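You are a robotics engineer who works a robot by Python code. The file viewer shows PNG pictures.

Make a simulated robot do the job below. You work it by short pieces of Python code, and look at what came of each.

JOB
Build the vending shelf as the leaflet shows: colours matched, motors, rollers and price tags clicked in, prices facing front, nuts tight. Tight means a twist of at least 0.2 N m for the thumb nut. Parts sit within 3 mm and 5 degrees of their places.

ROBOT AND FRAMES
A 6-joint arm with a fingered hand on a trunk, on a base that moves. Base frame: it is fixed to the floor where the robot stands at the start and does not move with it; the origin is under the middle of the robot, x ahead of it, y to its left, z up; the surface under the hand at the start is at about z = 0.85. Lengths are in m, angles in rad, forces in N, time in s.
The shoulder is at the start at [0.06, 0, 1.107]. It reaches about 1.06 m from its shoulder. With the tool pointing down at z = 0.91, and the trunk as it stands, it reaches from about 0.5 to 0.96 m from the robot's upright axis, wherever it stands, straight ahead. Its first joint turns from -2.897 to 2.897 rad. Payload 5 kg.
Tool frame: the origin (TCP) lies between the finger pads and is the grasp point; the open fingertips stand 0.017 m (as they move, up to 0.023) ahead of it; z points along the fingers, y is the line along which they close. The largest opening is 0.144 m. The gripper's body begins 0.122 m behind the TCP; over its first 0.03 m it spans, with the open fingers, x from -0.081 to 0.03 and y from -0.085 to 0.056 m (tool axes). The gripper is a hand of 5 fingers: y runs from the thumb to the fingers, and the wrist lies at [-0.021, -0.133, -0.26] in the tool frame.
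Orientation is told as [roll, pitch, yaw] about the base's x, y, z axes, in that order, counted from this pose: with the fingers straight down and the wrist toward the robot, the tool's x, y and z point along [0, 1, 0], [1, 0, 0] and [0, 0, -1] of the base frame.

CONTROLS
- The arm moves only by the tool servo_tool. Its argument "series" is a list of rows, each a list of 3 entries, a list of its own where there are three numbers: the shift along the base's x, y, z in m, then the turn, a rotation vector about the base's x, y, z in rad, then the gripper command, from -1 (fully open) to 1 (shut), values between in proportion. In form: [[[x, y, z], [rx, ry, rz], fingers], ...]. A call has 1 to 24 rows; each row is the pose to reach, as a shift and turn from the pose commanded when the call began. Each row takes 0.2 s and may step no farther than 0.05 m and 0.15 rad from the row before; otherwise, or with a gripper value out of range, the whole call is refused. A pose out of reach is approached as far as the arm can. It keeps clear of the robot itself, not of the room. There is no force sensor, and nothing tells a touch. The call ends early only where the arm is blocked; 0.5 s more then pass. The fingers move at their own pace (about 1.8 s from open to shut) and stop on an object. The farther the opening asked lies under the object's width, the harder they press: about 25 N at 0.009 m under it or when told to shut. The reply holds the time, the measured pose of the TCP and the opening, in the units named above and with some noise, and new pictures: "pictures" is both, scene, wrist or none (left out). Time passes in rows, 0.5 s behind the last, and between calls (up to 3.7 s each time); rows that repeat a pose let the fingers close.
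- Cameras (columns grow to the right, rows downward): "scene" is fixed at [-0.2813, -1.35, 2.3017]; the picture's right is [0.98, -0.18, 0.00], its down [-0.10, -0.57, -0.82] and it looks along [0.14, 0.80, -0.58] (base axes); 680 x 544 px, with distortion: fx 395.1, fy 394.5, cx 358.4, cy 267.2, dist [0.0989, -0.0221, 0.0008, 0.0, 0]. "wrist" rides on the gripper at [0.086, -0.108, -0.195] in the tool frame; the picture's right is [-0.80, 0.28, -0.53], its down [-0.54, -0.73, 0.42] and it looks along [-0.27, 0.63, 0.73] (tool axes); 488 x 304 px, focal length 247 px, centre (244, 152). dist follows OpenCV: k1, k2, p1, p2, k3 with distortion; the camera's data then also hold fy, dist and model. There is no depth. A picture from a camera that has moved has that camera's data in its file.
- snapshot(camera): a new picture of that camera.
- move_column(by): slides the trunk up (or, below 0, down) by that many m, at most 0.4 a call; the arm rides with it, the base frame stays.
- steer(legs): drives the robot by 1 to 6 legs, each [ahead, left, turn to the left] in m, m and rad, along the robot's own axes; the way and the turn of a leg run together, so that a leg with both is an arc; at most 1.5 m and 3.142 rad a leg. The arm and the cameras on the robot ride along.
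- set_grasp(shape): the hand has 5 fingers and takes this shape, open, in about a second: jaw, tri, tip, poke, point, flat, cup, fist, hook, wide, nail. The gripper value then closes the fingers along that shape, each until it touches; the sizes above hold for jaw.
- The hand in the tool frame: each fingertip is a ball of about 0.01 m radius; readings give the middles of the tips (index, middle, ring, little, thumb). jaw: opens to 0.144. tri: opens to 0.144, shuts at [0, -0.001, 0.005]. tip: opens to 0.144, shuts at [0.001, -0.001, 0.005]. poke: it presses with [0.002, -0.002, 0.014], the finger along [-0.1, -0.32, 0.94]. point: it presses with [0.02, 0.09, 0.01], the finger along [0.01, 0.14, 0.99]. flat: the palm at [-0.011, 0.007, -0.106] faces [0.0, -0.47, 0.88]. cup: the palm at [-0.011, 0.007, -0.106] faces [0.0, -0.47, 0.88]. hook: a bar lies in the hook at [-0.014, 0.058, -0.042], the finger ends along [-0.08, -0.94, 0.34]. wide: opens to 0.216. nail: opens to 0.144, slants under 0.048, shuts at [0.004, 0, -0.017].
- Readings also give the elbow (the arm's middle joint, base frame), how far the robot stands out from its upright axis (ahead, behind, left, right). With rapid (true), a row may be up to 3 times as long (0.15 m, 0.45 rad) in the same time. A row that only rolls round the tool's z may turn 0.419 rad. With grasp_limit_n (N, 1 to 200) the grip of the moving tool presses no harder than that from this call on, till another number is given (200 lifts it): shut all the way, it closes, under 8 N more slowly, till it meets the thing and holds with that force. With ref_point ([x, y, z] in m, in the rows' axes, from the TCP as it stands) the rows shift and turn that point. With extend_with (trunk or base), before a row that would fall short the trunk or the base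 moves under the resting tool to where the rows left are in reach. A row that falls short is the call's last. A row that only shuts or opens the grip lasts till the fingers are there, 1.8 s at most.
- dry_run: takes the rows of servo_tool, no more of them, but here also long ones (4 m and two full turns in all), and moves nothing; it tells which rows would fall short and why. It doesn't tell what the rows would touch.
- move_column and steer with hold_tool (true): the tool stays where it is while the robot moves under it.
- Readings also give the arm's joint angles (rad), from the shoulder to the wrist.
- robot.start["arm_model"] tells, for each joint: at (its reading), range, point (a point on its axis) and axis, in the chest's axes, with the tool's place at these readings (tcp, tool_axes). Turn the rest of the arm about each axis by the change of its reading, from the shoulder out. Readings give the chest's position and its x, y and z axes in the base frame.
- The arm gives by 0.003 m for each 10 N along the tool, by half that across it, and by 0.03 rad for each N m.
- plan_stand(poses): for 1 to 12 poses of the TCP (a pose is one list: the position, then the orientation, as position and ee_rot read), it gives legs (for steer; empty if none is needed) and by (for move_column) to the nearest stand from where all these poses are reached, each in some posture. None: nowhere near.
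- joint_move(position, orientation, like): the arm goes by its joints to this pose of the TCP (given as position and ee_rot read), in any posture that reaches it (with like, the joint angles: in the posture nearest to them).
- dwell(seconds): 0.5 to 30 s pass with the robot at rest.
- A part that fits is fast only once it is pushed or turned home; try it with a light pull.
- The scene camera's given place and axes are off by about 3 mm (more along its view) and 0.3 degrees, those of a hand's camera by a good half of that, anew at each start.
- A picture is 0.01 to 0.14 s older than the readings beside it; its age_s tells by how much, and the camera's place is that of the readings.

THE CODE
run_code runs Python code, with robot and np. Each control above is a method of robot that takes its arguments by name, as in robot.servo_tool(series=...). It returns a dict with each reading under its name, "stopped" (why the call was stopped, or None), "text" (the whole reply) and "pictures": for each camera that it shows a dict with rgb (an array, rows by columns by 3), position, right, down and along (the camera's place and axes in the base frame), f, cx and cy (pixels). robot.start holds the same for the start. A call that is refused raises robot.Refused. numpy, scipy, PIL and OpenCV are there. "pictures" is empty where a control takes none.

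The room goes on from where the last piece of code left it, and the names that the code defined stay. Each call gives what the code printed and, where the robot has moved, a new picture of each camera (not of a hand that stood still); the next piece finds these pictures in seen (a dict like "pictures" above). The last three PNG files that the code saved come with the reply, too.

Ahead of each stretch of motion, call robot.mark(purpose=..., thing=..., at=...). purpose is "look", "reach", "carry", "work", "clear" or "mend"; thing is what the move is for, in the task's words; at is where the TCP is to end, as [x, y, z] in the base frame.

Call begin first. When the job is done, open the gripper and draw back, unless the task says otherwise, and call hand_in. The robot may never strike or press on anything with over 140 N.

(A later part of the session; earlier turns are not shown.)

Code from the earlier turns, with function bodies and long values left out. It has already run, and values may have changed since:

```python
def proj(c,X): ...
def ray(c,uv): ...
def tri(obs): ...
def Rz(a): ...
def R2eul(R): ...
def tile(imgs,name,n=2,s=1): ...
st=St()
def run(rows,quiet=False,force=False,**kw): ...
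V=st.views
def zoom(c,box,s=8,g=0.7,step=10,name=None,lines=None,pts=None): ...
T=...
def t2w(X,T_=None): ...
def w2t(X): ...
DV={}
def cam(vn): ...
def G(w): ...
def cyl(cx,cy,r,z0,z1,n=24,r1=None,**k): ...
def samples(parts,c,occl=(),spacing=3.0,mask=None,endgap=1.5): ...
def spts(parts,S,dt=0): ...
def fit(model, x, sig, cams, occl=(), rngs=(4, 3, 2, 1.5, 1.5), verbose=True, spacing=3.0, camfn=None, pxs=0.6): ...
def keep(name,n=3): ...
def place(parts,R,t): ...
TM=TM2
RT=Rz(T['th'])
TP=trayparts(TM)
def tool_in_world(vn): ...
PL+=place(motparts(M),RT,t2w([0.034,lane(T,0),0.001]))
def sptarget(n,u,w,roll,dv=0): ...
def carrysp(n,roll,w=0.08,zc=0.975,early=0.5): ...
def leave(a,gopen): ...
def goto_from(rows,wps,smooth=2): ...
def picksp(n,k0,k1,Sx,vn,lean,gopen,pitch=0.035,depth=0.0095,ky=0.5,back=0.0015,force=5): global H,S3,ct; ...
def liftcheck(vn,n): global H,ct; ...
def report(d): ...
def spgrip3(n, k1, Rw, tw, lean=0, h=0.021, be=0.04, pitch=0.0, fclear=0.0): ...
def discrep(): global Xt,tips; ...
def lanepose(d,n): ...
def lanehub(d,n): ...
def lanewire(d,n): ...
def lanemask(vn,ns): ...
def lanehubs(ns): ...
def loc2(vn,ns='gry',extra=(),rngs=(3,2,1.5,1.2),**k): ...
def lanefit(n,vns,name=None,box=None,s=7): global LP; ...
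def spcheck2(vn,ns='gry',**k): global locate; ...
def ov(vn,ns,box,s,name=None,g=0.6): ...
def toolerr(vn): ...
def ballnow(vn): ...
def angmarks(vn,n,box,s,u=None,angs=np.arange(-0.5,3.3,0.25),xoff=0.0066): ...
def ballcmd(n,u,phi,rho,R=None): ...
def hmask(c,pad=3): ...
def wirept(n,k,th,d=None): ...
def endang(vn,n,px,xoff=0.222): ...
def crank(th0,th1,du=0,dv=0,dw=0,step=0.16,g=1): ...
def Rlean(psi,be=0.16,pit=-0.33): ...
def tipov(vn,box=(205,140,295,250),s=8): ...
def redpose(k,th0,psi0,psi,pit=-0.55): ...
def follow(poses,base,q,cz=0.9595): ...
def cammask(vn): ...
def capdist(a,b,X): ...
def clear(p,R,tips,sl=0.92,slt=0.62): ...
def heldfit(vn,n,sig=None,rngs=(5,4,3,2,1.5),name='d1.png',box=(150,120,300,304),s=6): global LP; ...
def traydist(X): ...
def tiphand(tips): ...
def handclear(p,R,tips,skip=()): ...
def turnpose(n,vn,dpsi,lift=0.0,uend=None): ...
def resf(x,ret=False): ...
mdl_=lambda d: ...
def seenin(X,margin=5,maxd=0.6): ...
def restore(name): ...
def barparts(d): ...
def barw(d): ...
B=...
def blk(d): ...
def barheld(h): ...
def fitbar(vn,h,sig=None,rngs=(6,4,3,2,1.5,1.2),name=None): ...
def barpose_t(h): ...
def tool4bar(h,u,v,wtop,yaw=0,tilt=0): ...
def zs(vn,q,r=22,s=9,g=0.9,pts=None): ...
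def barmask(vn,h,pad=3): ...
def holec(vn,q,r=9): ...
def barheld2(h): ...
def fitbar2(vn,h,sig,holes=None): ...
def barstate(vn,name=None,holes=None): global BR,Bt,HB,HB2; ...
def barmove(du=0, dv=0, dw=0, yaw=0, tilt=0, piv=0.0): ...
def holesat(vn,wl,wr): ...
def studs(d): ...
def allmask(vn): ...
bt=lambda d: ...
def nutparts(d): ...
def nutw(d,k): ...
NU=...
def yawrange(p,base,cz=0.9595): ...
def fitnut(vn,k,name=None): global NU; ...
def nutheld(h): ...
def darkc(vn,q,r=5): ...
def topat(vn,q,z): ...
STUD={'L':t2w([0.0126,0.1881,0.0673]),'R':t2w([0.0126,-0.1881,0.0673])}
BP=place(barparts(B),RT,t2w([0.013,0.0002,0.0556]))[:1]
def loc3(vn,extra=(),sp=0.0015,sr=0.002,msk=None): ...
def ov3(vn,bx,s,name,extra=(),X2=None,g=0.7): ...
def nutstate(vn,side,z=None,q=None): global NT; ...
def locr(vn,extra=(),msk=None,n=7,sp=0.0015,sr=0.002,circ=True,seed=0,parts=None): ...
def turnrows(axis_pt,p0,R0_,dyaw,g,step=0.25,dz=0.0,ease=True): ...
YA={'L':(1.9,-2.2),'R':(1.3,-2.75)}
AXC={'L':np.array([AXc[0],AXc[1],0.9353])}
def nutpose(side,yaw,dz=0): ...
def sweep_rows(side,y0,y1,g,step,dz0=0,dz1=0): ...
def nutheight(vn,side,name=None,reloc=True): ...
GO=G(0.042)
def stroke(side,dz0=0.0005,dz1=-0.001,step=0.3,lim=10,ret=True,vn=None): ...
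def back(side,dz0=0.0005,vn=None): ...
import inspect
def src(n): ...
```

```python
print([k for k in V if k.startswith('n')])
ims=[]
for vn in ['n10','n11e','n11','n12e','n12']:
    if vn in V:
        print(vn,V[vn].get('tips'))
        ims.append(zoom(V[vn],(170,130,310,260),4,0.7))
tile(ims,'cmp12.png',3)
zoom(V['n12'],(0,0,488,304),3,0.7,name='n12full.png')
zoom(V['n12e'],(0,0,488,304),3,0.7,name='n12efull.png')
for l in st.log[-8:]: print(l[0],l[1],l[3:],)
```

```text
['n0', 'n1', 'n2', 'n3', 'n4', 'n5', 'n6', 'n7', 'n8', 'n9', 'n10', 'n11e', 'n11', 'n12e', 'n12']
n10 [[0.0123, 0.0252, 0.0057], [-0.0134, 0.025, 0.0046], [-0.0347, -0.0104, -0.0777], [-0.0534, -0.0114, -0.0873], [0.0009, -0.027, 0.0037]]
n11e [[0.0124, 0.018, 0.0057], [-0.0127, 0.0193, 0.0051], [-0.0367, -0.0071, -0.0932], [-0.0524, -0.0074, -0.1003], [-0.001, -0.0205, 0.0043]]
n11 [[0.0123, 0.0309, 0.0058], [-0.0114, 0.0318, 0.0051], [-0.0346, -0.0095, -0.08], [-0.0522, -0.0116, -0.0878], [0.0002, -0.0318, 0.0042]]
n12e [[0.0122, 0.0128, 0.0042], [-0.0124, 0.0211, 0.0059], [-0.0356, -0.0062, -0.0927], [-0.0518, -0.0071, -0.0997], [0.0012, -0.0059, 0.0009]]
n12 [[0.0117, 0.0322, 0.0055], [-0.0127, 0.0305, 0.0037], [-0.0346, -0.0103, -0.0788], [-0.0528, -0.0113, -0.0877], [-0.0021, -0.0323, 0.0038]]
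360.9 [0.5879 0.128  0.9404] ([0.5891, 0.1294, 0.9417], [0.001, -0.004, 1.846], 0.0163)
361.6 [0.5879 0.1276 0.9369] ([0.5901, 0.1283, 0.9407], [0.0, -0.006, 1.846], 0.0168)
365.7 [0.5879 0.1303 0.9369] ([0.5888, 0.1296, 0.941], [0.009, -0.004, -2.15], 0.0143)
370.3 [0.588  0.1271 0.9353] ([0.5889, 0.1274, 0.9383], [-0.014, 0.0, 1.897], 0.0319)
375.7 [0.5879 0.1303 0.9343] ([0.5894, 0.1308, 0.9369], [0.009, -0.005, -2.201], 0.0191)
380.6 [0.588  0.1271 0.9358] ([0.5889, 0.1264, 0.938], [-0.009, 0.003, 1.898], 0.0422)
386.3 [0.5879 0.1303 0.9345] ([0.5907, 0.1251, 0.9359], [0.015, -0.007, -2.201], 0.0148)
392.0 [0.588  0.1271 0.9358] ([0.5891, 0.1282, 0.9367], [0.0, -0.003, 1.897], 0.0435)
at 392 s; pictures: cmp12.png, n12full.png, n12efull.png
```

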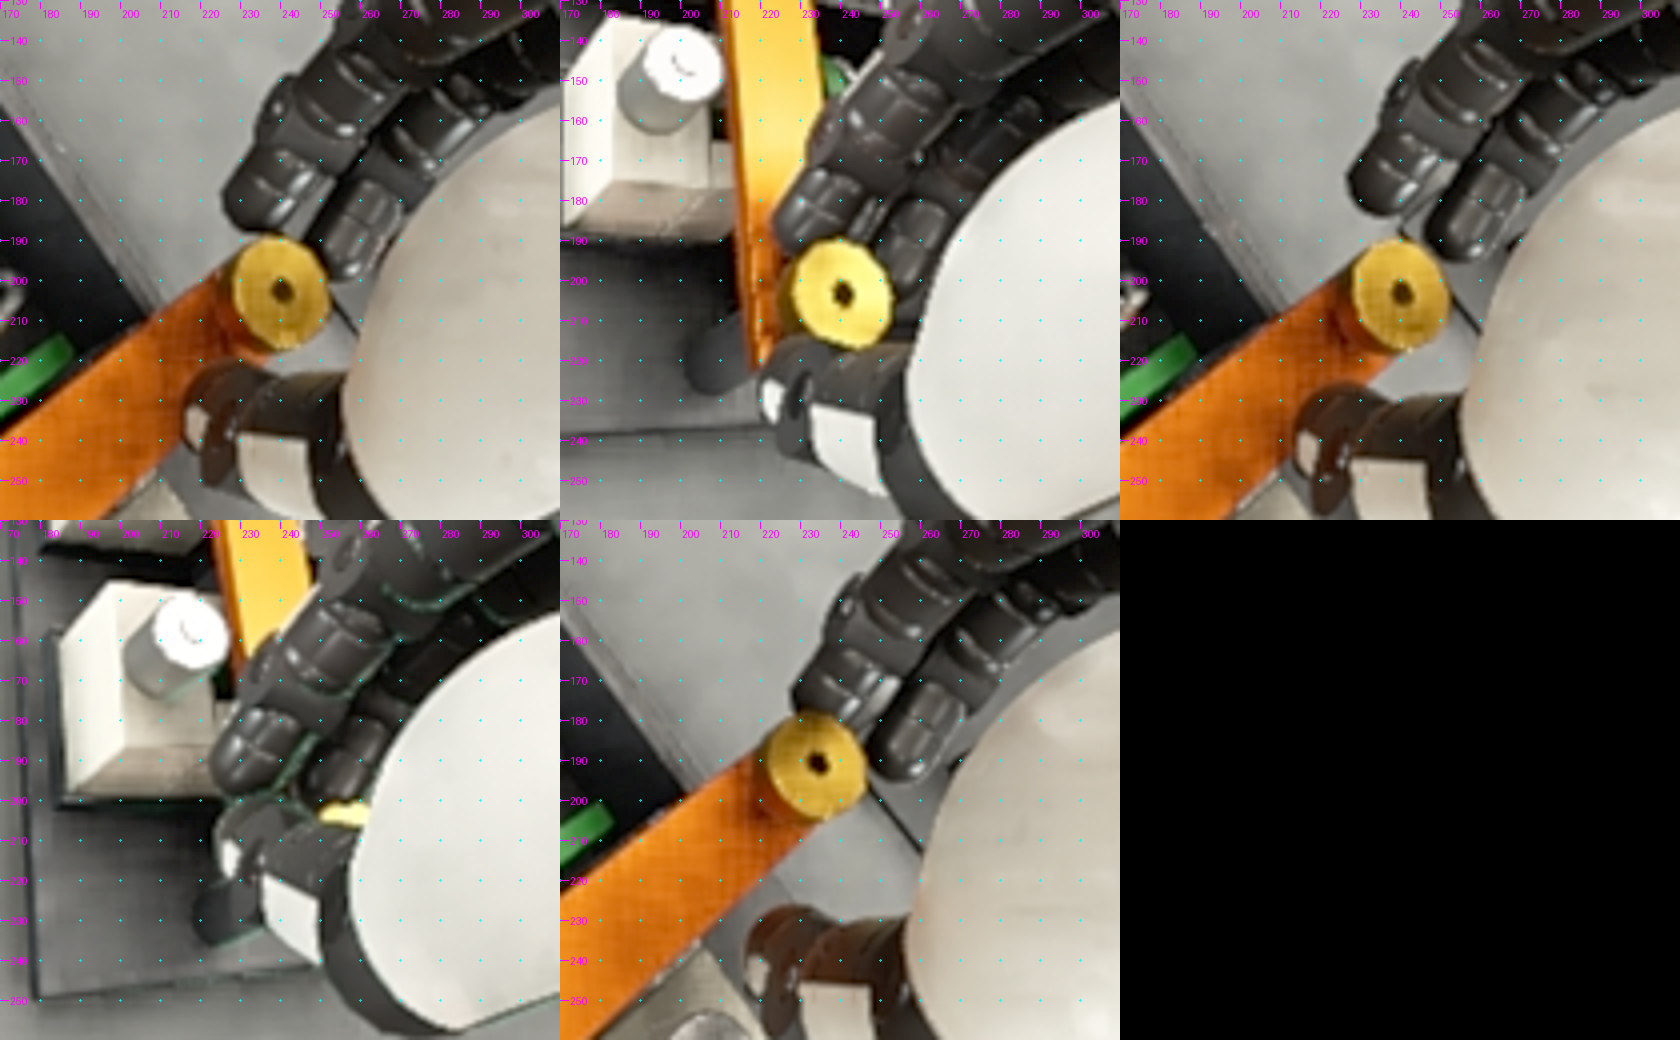

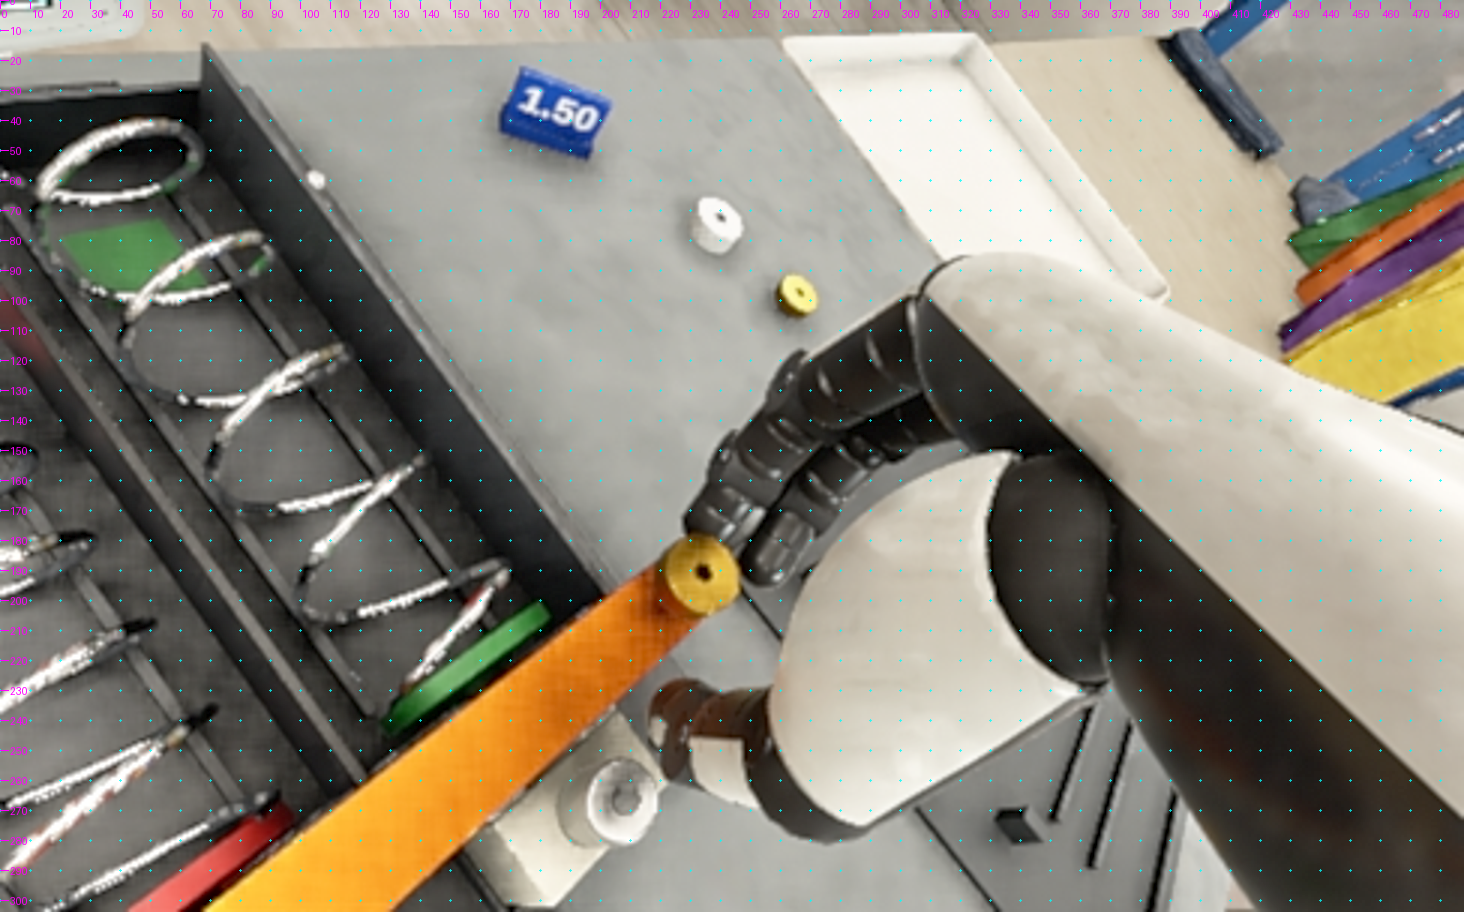

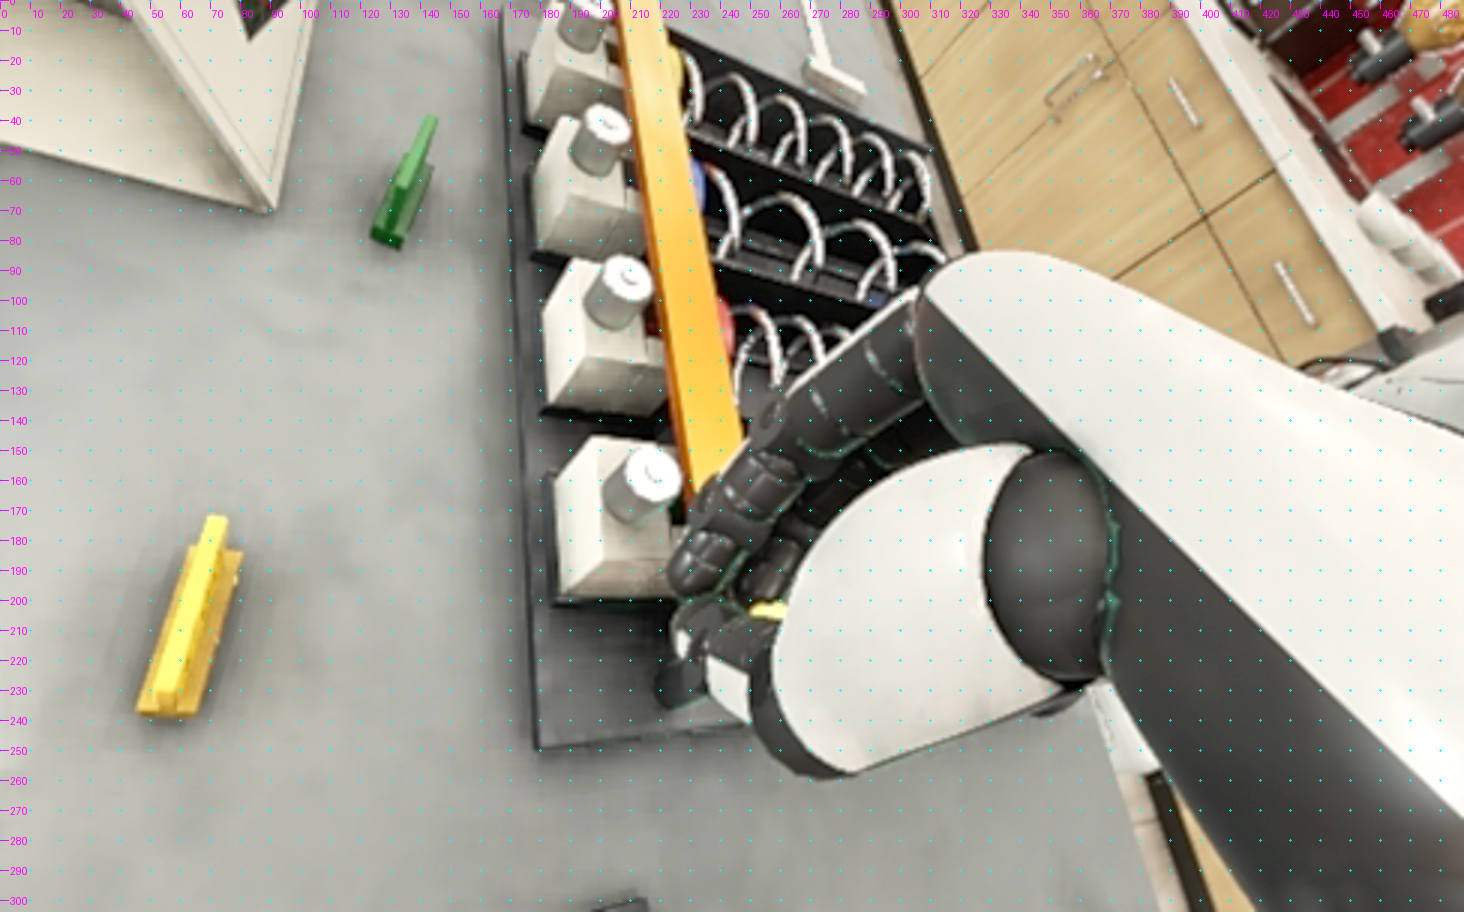

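```python
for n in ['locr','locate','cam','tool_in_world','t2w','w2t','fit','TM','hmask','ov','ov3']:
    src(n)
import cv2
from PIL import Image
a=V['n11']['rgb'].astype(float); b=V['n12']['rgb'].astype(float)
im=np.dstack([a.mean(2),b.mean(2),b.mean(2)]).clip(0,255).astype(np.uint8)
Image.fromarray(im).resize((488*3,304*3),Image.BICUBIC).save('diff1112.png')
print(T, DV.get('n11'), DV.get('n12'))
```

```text
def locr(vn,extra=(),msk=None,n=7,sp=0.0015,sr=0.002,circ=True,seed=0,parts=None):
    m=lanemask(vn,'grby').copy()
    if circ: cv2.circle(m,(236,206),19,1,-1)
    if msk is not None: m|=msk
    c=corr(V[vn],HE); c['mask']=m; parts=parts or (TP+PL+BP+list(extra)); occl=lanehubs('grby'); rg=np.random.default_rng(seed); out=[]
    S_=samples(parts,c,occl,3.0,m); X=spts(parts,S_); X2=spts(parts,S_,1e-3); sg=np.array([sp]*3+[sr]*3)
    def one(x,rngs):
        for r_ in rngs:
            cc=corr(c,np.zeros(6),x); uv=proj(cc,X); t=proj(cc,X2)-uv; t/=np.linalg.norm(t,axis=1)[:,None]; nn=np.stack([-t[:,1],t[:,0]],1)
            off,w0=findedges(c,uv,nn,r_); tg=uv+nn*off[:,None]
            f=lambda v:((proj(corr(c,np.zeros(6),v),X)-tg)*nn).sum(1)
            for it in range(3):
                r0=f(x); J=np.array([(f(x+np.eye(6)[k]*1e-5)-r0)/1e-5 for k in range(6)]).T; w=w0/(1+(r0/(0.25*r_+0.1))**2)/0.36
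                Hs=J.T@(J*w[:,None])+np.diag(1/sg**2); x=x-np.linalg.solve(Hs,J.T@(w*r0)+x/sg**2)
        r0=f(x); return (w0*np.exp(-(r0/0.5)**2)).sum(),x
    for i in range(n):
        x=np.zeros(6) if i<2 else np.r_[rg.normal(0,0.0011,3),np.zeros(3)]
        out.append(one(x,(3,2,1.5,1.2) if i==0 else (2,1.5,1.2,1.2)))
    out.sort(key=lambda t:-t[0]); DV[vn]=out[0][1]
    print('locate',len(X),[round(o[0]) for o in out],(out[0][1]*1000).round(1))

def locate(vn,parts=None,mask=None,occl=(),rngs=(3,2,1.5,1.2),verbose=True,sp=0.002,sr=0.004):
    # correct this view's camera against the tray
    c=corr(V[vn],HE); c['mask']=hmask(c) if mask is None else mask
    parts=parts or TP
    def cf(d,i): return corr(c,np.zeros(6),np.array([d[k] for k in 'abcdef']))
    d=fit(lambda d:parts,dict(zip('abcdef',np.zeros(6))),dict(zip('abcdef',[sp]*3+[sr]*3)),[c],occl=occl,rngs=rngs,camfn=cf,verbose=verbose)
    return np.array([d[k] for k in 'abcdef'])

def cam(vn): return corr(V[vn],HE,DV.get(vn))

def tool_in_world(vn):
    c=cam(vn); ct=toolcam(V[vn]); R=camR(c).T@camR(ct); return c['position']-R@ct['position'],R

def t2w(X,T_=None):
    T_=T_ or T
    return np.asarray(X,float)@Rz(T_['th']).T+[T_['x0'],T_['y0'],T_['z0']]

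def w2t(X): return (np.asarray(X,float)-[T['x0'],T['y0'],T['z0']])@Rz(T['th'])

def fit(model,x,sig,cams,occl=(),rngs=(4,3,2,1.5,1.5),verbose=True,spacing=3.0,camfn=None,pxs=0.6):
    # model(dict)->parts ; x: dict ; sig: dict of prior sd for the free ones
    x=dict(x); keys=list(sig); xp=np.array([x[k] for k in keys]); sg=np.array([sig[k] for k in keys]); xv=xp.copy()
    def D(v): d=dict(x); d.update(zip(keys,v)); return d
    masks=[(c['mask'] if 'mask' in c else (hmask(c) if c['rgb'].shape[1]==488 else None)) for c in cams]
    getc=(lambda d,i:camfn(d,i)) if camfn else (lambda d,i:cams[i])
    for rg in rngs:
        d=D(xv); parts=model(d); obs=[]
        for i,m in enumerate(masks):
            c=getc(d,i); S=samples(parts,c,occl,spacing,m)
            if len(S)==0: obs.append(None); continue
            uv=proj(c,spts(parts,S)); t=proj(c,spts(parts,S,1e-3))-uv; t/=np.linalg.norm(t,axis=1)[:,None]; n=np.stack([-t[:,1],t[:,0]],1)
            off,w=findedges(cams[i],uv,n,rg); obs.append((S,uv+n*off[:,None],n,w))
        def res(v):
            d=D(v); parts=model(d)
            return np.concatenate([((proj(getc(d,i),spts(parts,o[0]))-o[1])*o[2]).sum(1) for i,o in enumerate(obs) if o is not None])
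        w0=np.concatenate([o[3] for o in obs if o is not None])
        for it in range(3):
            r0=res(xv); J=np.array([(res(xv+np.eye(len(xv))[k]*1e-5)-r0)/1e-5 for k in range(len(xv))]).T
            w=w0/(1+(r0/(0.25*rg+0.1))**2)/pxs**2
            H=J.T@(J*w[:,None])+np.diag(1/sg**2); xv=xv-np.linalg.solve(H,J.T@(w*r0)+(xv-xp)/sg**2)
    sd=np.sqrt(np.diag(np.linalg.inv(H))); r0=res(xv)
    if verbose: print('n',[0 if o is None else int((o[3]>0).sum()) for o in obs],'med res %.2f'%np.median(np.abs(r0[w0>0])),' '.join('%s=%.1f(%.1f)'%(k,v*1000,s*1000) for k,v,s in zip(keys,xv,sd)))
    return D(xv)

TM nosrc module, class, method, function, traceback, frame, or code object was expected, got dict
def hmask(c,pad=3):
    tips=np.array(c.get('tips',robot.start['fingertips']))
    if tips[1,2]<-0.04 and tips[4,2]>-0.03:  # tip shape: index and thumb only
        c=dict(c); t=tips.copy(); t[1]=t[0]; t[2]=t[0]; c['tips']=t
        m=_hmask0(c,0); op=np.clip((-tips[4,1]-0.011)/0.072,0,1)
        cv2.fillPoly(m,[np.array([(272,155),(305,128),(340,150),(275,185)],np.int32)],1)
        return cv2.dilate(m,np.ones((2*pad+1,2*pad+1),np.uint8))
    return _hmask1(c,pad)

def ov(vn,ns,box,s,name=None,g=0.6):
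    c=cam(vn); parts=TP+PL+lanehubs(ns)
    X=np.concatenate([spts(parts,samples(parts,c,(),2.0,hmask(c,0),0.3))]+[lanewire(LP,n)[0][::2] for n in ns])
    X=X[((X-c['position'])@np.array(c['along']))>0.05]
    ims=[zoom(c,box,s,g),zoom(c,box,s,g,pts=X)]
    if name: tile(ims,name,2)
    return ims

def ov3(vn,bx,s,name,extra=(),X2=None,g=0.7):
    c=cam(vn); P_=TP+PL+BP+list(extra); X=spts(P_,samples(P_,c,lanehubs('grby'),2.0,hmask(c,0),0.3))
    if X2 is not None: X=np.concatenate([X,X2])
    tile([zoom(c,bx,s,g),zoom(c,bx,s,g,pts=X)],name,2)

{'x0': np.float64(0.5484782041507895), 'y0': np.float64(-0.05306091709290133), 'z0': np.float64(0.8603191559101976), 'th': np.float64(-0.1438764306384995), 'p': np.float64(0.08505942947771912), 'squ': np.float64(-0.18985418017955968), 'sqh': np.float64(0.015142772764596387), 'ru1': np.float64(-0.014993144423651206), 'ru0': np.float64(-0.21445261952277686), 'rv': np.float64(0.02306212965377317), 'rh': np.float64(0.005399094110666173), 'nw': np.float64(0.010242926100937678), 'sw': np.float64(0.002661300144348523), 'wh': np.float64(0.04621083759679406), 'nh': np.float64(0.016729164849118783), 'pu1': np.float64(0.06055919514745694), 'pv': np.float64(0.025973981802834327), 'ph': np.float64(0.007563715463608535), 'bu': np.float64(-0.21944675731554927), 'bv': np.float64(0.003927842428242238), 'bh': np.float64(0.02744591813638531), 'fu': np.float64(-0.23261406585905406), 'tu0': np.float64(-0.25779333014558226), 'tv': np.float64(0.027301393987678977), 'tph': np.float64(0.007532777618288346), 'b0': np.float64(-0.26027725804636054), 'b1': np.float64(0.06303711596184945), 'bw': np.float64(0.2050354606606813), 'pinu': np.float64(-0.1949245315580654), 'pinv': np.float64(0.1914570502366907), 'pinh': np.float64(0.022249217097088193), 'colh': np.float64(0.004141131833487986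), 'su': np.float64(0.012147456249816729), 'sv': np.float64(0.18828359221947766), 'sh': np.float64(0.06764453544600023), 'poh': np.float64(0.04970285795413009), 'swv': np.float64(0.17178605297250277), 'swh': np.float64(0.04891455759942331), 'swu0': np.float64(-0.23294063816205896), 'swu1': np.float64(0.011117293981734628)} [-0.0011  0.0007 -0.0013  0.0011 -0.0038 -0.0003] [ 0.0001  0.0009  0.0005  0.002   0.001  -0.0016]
at 392 s; pictures: diff1112.png
```

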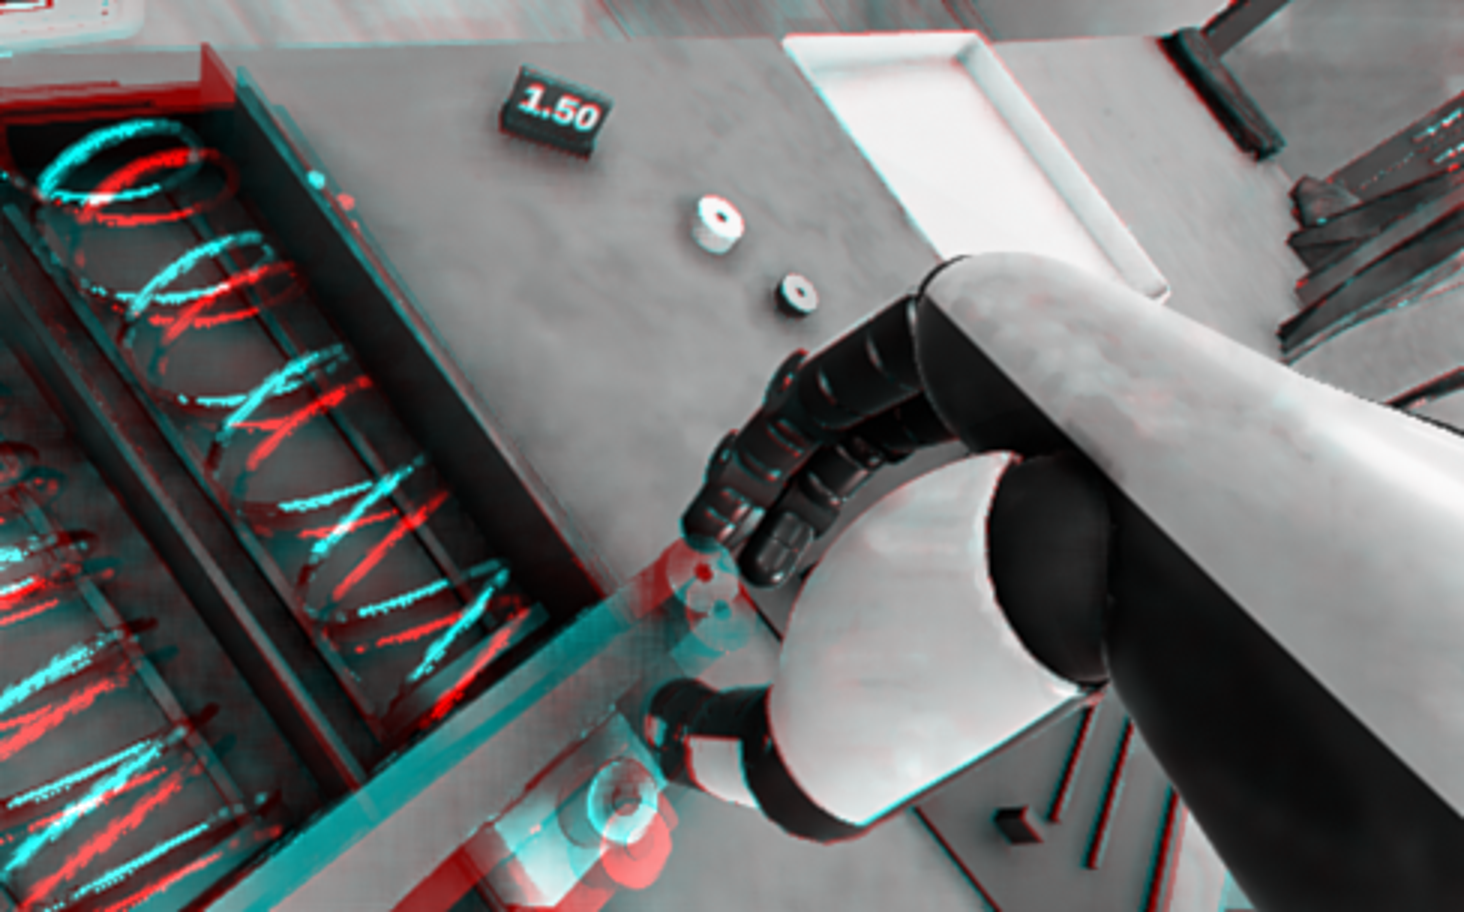

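```python
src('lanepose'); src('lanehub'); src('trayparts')
def settray(x0,y0,th):
    global RT,TP,PL,BP,STUD
    dR=Rz(th-T['th']); o=np.array([T['x0'],T['y0'],0]); t=np.array([x0,y0,0])-dR@o
    TP=place(TP,dR,t); PL=place(PL,dR,t); BP=place(BP,dR,t)
    for s in AXC: AXC[s]=dR@AXC[s]+t
    for d in (T,TM):
        if 'x0' in d: d.update(x0=x0,y0=y0,th=th)
    RT=Rz(th); STUD={'L':t2w([0.0126,0.1881,0.0673]),'R':t2w([0.0126,-0.1881,0.0673])}
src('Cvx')
T_old=dict(T)
def traymodel(d):
    dR=Rz(d['dth']); o=np.array([T['x0'],T['y0'],0]); return place(TP+PL+BP,dR,o-dR@o+[d['dx'],d['dy'],0])
# coarse estimate from single features
DV['n12']=DV['n11'].copy()
for nm,q1,q2,w in [('pin',(115,67),(105.3,60),0.020),('corner',(80,23),(68.5,15),0.048),('nut',(240.3,203),(234.4,190.7),0.0741),('can',(211,283),(208.5,266),0.068)]:
    P=[]
    for vn,q in(('n11',q1),('n12',q2)):
        c=cam(vn); d=ray(c,q); P.append(c['position']+d*(T['z0']+w-c['position'][2])/d[2])
    print(nm,(w2t(P[0])*1000).round(1),((P[1]-P[0])*1000).round(1))
```

```text
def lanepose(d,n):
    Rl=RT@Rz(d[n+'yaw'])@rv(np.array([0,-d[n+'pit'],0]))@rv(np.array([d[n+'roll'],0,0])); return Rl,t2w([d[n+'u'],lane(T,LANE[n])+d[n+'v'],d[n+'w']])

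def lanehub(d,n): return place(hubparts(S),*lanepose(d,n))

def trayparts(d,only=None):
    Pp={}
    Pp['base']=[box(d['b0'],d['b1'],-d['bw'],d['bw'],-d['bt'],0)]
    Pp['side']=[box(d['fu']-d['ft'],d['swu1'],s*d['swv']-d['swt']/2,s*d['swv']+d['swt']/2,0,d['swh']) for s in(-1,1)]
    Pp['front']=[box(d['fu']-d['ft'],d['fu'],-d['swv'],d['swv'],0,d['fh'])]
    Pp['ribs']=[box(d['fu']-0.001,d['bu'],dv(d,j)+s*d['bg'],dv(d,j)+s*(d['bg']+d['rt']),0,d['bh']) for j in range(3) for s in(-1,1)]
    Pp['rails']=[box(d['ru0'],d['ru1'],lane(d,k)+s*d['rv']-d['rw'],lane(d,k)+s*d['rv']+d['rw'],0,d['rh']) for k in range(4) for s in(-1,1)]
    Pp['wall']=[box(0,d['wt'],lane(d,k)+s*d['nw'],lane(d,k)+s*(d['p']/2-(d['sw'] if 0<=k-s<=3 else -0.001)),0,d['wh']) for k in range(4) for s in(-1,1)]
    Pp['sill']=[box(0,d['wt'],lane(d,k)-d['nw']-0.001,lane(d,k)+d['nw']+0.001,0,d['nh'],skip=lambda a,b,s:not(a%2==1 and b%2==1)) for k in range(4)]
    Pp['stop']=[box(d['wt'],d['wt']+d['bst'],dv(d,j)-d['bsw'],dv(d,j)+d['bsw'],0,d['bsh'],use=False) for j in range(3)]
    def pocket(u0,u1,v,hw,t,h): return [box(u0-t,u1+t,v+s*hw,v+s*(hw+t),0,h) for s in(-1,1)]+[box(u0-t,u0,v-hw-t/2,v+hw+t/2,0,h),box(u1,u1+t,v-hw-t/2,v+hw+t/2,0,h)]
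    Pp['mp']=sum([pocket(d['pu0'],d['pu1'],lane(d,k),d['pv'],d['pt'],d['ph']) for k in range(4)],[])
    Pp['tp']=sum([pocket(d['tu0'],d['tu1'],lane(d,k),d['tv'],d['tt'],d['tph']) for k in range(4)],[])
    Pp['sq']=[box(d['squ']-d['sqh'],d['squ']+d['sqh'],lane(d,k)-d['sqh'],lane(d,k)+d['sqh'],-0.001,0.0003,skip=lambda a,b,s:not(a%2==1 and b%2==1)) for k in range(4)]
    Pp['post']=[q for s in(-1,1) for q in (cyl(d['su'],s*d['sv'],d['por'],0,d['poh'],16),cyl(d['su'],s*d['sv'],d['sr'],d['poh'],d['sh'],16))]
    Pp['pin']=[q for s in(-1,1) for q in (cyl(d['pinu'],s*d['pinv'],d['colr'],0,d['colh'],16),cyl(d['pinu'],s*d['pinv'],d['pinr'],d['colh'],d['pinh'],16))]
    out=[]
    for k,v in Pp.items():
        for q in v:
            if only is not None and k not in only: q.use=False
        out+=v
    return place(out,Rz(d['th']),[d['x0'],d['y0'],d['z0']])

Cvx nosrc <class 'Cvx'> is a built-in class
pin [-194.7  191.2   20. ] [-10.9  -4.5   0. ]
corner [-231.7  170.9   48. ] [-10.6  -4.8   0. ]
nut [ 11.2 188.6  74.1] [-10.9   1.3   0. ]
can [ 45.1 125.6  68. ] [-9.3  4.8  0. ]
at 392 s; pictures: none, as the robot has not moved
```

```python
settray(T['x0']-0.0057,T['y0']+0.0002,T['th']+0.028)
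def fittray(vns,rngs=(4,3,2,1.5,1.2)):
    cs=[]
    for vn in vns:
        c=cam(vn); m=lanemask(vn,'grby').copy(); cv2.circle(m,(236,200),22,1,-1); c['mask']=m; cs.append(c)
    return fit(traymodel,dict(dx=0,dy=0,dth=0),dict(dx=.003,dy=.003,dth=.02),cs,occl=lanehubs('grby'),rngs=rngs)
DV['n12']=DV['n11']*0.5; DV['n12e']=np.zeros(6)
d=fittray(['n12']); d2=fittray(['n12e'])
settray(T['x0']+d['dx'],T['y0']+d['dy'],T['th']+d['dth']); print({k:round(float(T[k]),4) for k in('x0','y0','th')},STUD,AXC)
locr('n12',n=12); locr('n12e',n=12)
ov3('n12',(0,0,300,304),3,'ov12.png')
nutheight('n12','L','n12z2.png',reloc=False)
```

```text
n [973] med res 0.24 dx=-0.1(0.1) dy=0.4(0.0) dth=0.3(0.4)
n [823] med res 0.47 dx=-0.2(0.1) dy=3.3(0.1) dth=9.1(0.5)
{'x0': 0.5427, 'y0': -0.0525, 'th': -0.1155} {'L': array([0.5769, 0.1329, 0.9276]), 'R': array([ 0.5335, -0.2408,  0.9276])} {'L': array([0.5762, 0.1303, 0.9353])}
locate 1009 [613, 613, 611, 600, 599, 599, 598, 598, 588, 587, 586, 559] [ 1.6 -0.5 -0.2  2.9  0.8  1.7]
locate 998 [320, 310, 309, 303, 301, 301, 294, 285, 264, 263, 240, 235] [ 1.7 -2.5  0.4 -3.3 -0.5 -6.2]
n12 hole px [233.56 189.84] nut top w 74.4 miss -0.75 px top in tool [11.9 11.1  0.9] tcp w 75.3
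at 392 s; pictures: ov12.png, n12z2.png
```

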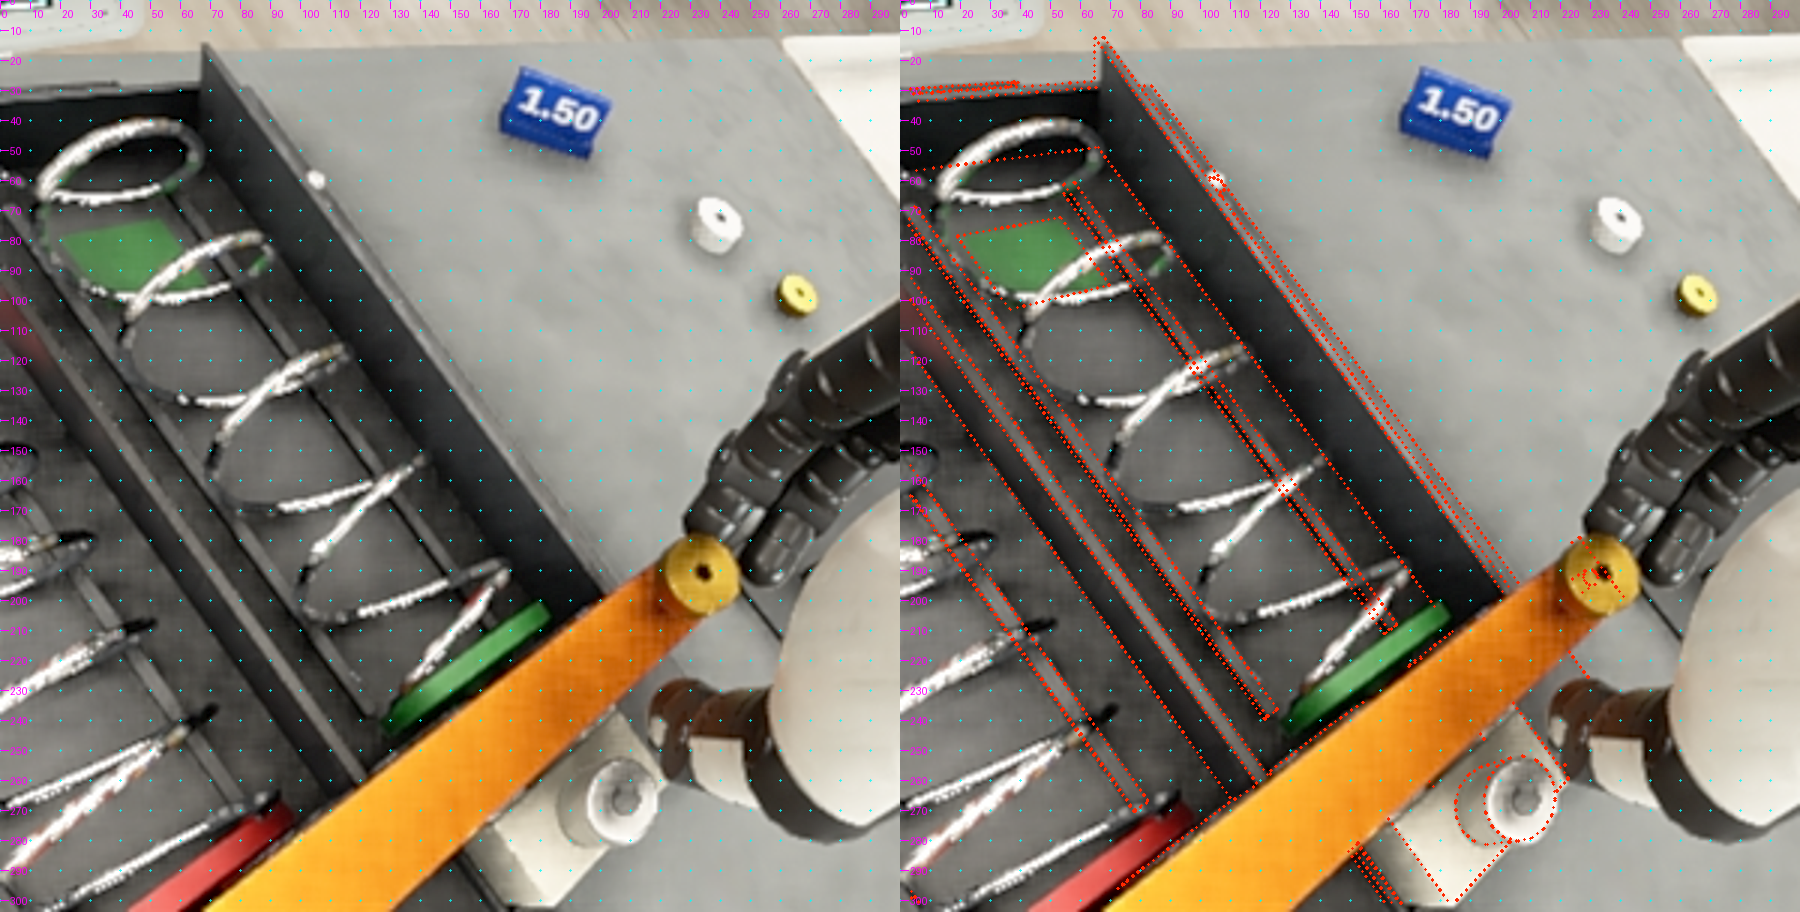

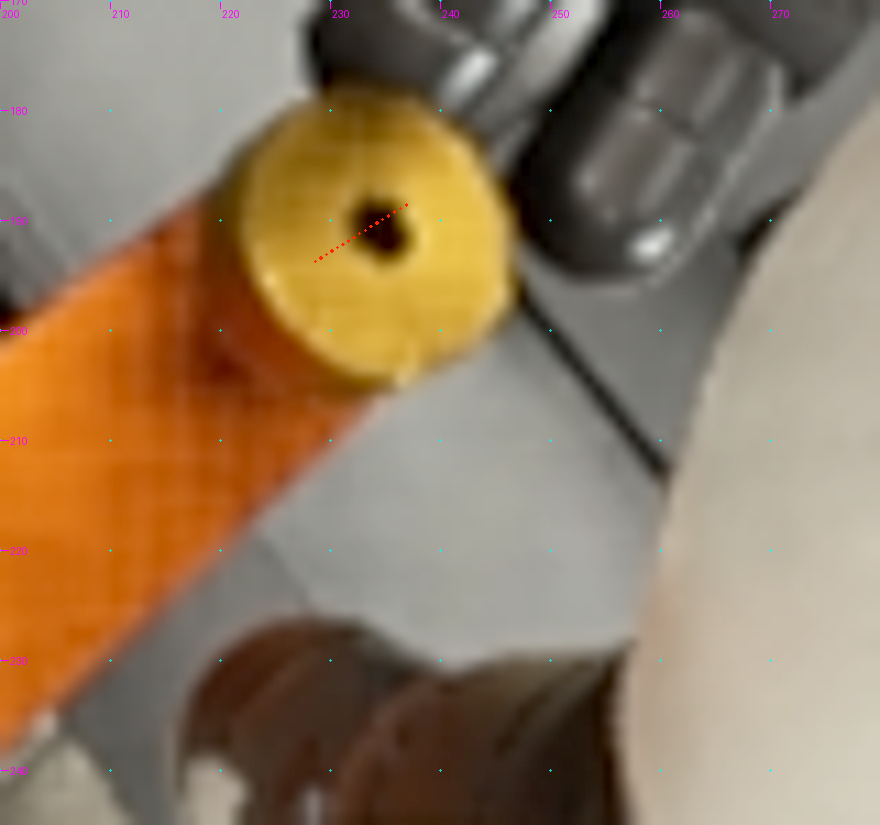

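```python
T_new={k:T[k] for k in('x0','y0','th')}
ims=[]
for vn in ['k14','k16','n0','n1','n2','n5','n6','n7','n8','n9','n10','n11']:
    if vn in V:
        c=cam(vn); q=proj(c,t2w([0.0126,0.1881,0.062],T_old)); print(vn,q.round(0),np.linalg.norm(c['position']-t2w([0.0126,0.1881,0.062],T_old)).round(3))
        if 0<q[0]<488 and 0<q[1]<304: ims.append(zoom(c,(int(q[0])-30,int(q[1])-30,int(q[0])+30,int(q[1])+30),8,0.7))
tile(ims,'studviews.png',4)
print(NU,B,{k:TM[k] for k in('sr','por','sh','poh')})
import os; print([f for f in os.listdir('/workdir/runs/start0') if 'leaf' in f or 'lf' in f][:30])
```

```text
k14 [170. 114.] 0.476
k16 [228.  80.] 0.439
n0 [313. 503.] 0.28
n1 [384. 564.] 0.247
n2 [339. 525.] 0.265
n5 [229. 212.] 0.26
n6 [230. 210.] 0.256
n7 [232. 210.] 0.254
n8 [232. 210.] 0.253
n9 [233. 209.] 0.252
n10 [234. 207.] 0.251
n11 [234. 208.] 0.251
{'nr': 0.0136, 'nb': np.float64(0.003600529171357044), 'nh': 0.0128, 'nbr': 0.008, 'nhr': 0.003, 'x1': np.float64(0.44929570466753915), 'y1': np.float64(0.2687827148031084), 'a1': np.float64(0.17649442799443824), 'x2': np.float64(0.5180744808467385), 'y2': np.float64(0.3791445425107846), 'a2': np.float64(-0.04978183509126658)} {'x': np.float64(0.27561972623554165), 'y': np.float64(-0.4524901897703162), 'z': 0.8678, 'a': np.float64(-0.14552572925045631), 'L': 0.4049, 'W': 0.0263, 't': 0.006, 'hx': 0.0, 'hs': 0.1881, 'hr': 0.0035} {'sr': np.float64(0.002753492631445998), 'por': np.float64(0.008550989547276093), 'sh': np.float64(0.06759999884618251), 'poh': np.float64(0.049346498442978594)}
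[]
at 392 s; pictures: studviews.png
```

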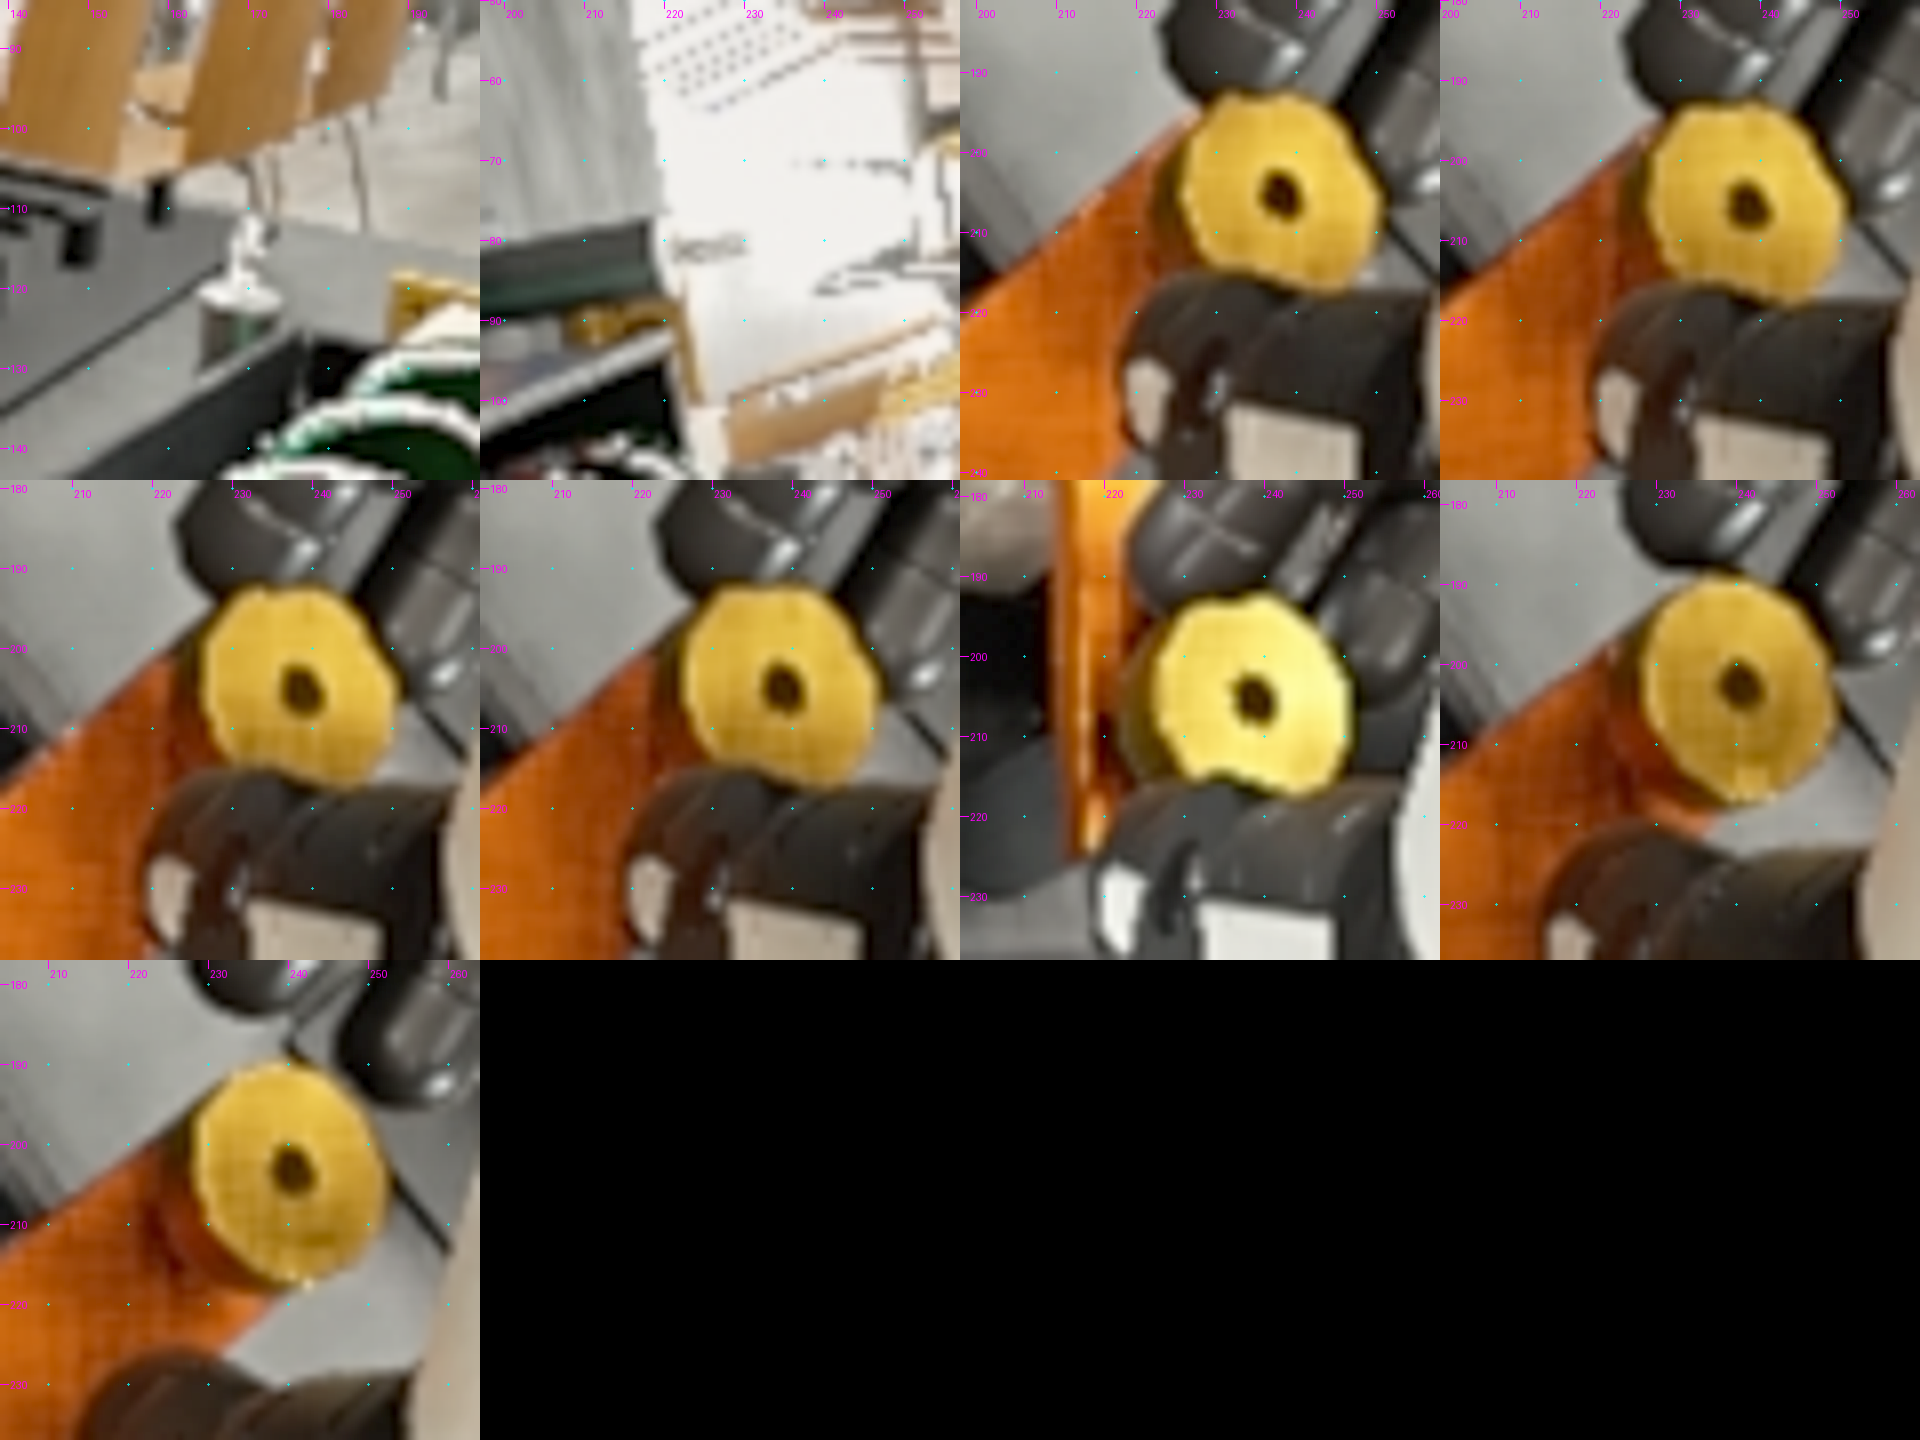

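```python
from scipy.ndimage import map_coordinates
def holeconv(vn,q):
    for i in range(6): q=darkc(vn,np.round(q-0.5)+0.5)
    return q
settray(T_old['x0'],T_old['y0'],T_old['th'])
for vn in ['n8','n9','n10','n11e','n11']:
    if vn not in DV or vn in('n11e','n9'): locr(vn,n=12)
    q=holeconv(vn,np.array([239,204.])); c=cam(vn); ws=np.linspace(0.064,0.080,161); X=np.array([STUD['L']+[0,0,w-0.0673] for w in ws]); uv=proj(c,X)
    d=np.linalg.norm(uv-q,axis=1); k=d.argmin(); pw,Rw=tool_in_world(vn)
    print(vn,q.round(2),'w %.1f miss %.2f'%(ws[k]*1000,d[k]),'tcp w %.1f'%(w2t(pw)[2]*1000),(DV[vn]*1000).round(1))
ims=[]
for vn in ['n9','n11e']:
    c=cam(vn); P_=BP+[cyl(*STUD['L'][:2],0.0136,T['z0']+0.0555+0.0036,T['z0']+0.0555+0.0128,24)]
    X=spts(P_,samples(P_,c,(),1.5,None,0.3))
    ims+=[zoom(c,(200,170,270,240),12,0.7),zoom(c,(200,170,270,240),12,0.7,pts=X)]
tile(ims,'n9n11e.png',2)
for a,b in [('n8','n9'),('n11','n11e')]:
    X=tri([(cam(v),holeconv(v,np.array([239,204.]))) for v in(a,b)]); print(a,b,X, (w2t(X if np.ndim(X)==1 and len(X)==3 else X[0])*1000).round(1))
settray(**T_new)
```

```text
n8 [238.71 205.63] w 75.3 miss 0.43 tcp w 79.4 [-1.2  1.6  0.7  0.3 -1.5 -1. ]
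locate 1065 [430, 429, 424, 421, 419, 414, 412, 410, 409, 328, 323, 301] [ 0.5  2.3 -1.1 -3.   4.7 -1.9]
n9 [238.87 205.56] w 74.1 miss 0.07 tcp w 78.4 [ 0.5  2.3 -1.1 -3.   4.7 -1.9]
n10 [240.74 203.11] w 75.4 miss 0.63 tcp w 76.2 [-2.1  0.8  0.3  0.4 -3.6 -0.7]
locate 1048 [440, 438, 438, 438, 438, 438, 438, 437, 437, 363, 306, 296] [ 0.3  1.3 -1.5 -3.1  4.1 -2.6]
n11e [240.89 203.6 ] w 74.2 miss 0.13 tcp w 74.9 [ 0.3  1.3 -1.5 -3.1  4.1 -2.6]
n11 [240.54 203.87] w 74.1 miss 0.71 tcp w 75.9 [-1.1  0.7 -1.3  1.1 -3.8 -0.3]
Traceback (most recent call last):
  File "code263", line 18, in <module>
    X=tri([(cam(v),holeconv(v,np.array([239,204.]))) for v in(a,b)]); print(a,b,X, (w2t(X if np.ndim(X)==1 and len(X)==3 else X[0])*1000).round(1))
                                                                                             ~~~~~~~^^^
ValueError: setting an array element with a sequence. The requested array has an inhomogeneous shape after 1 dimensions. The detected shape was (2,) + inhomogeneous part.
at 392 s; pictures: n9n11e.png
```

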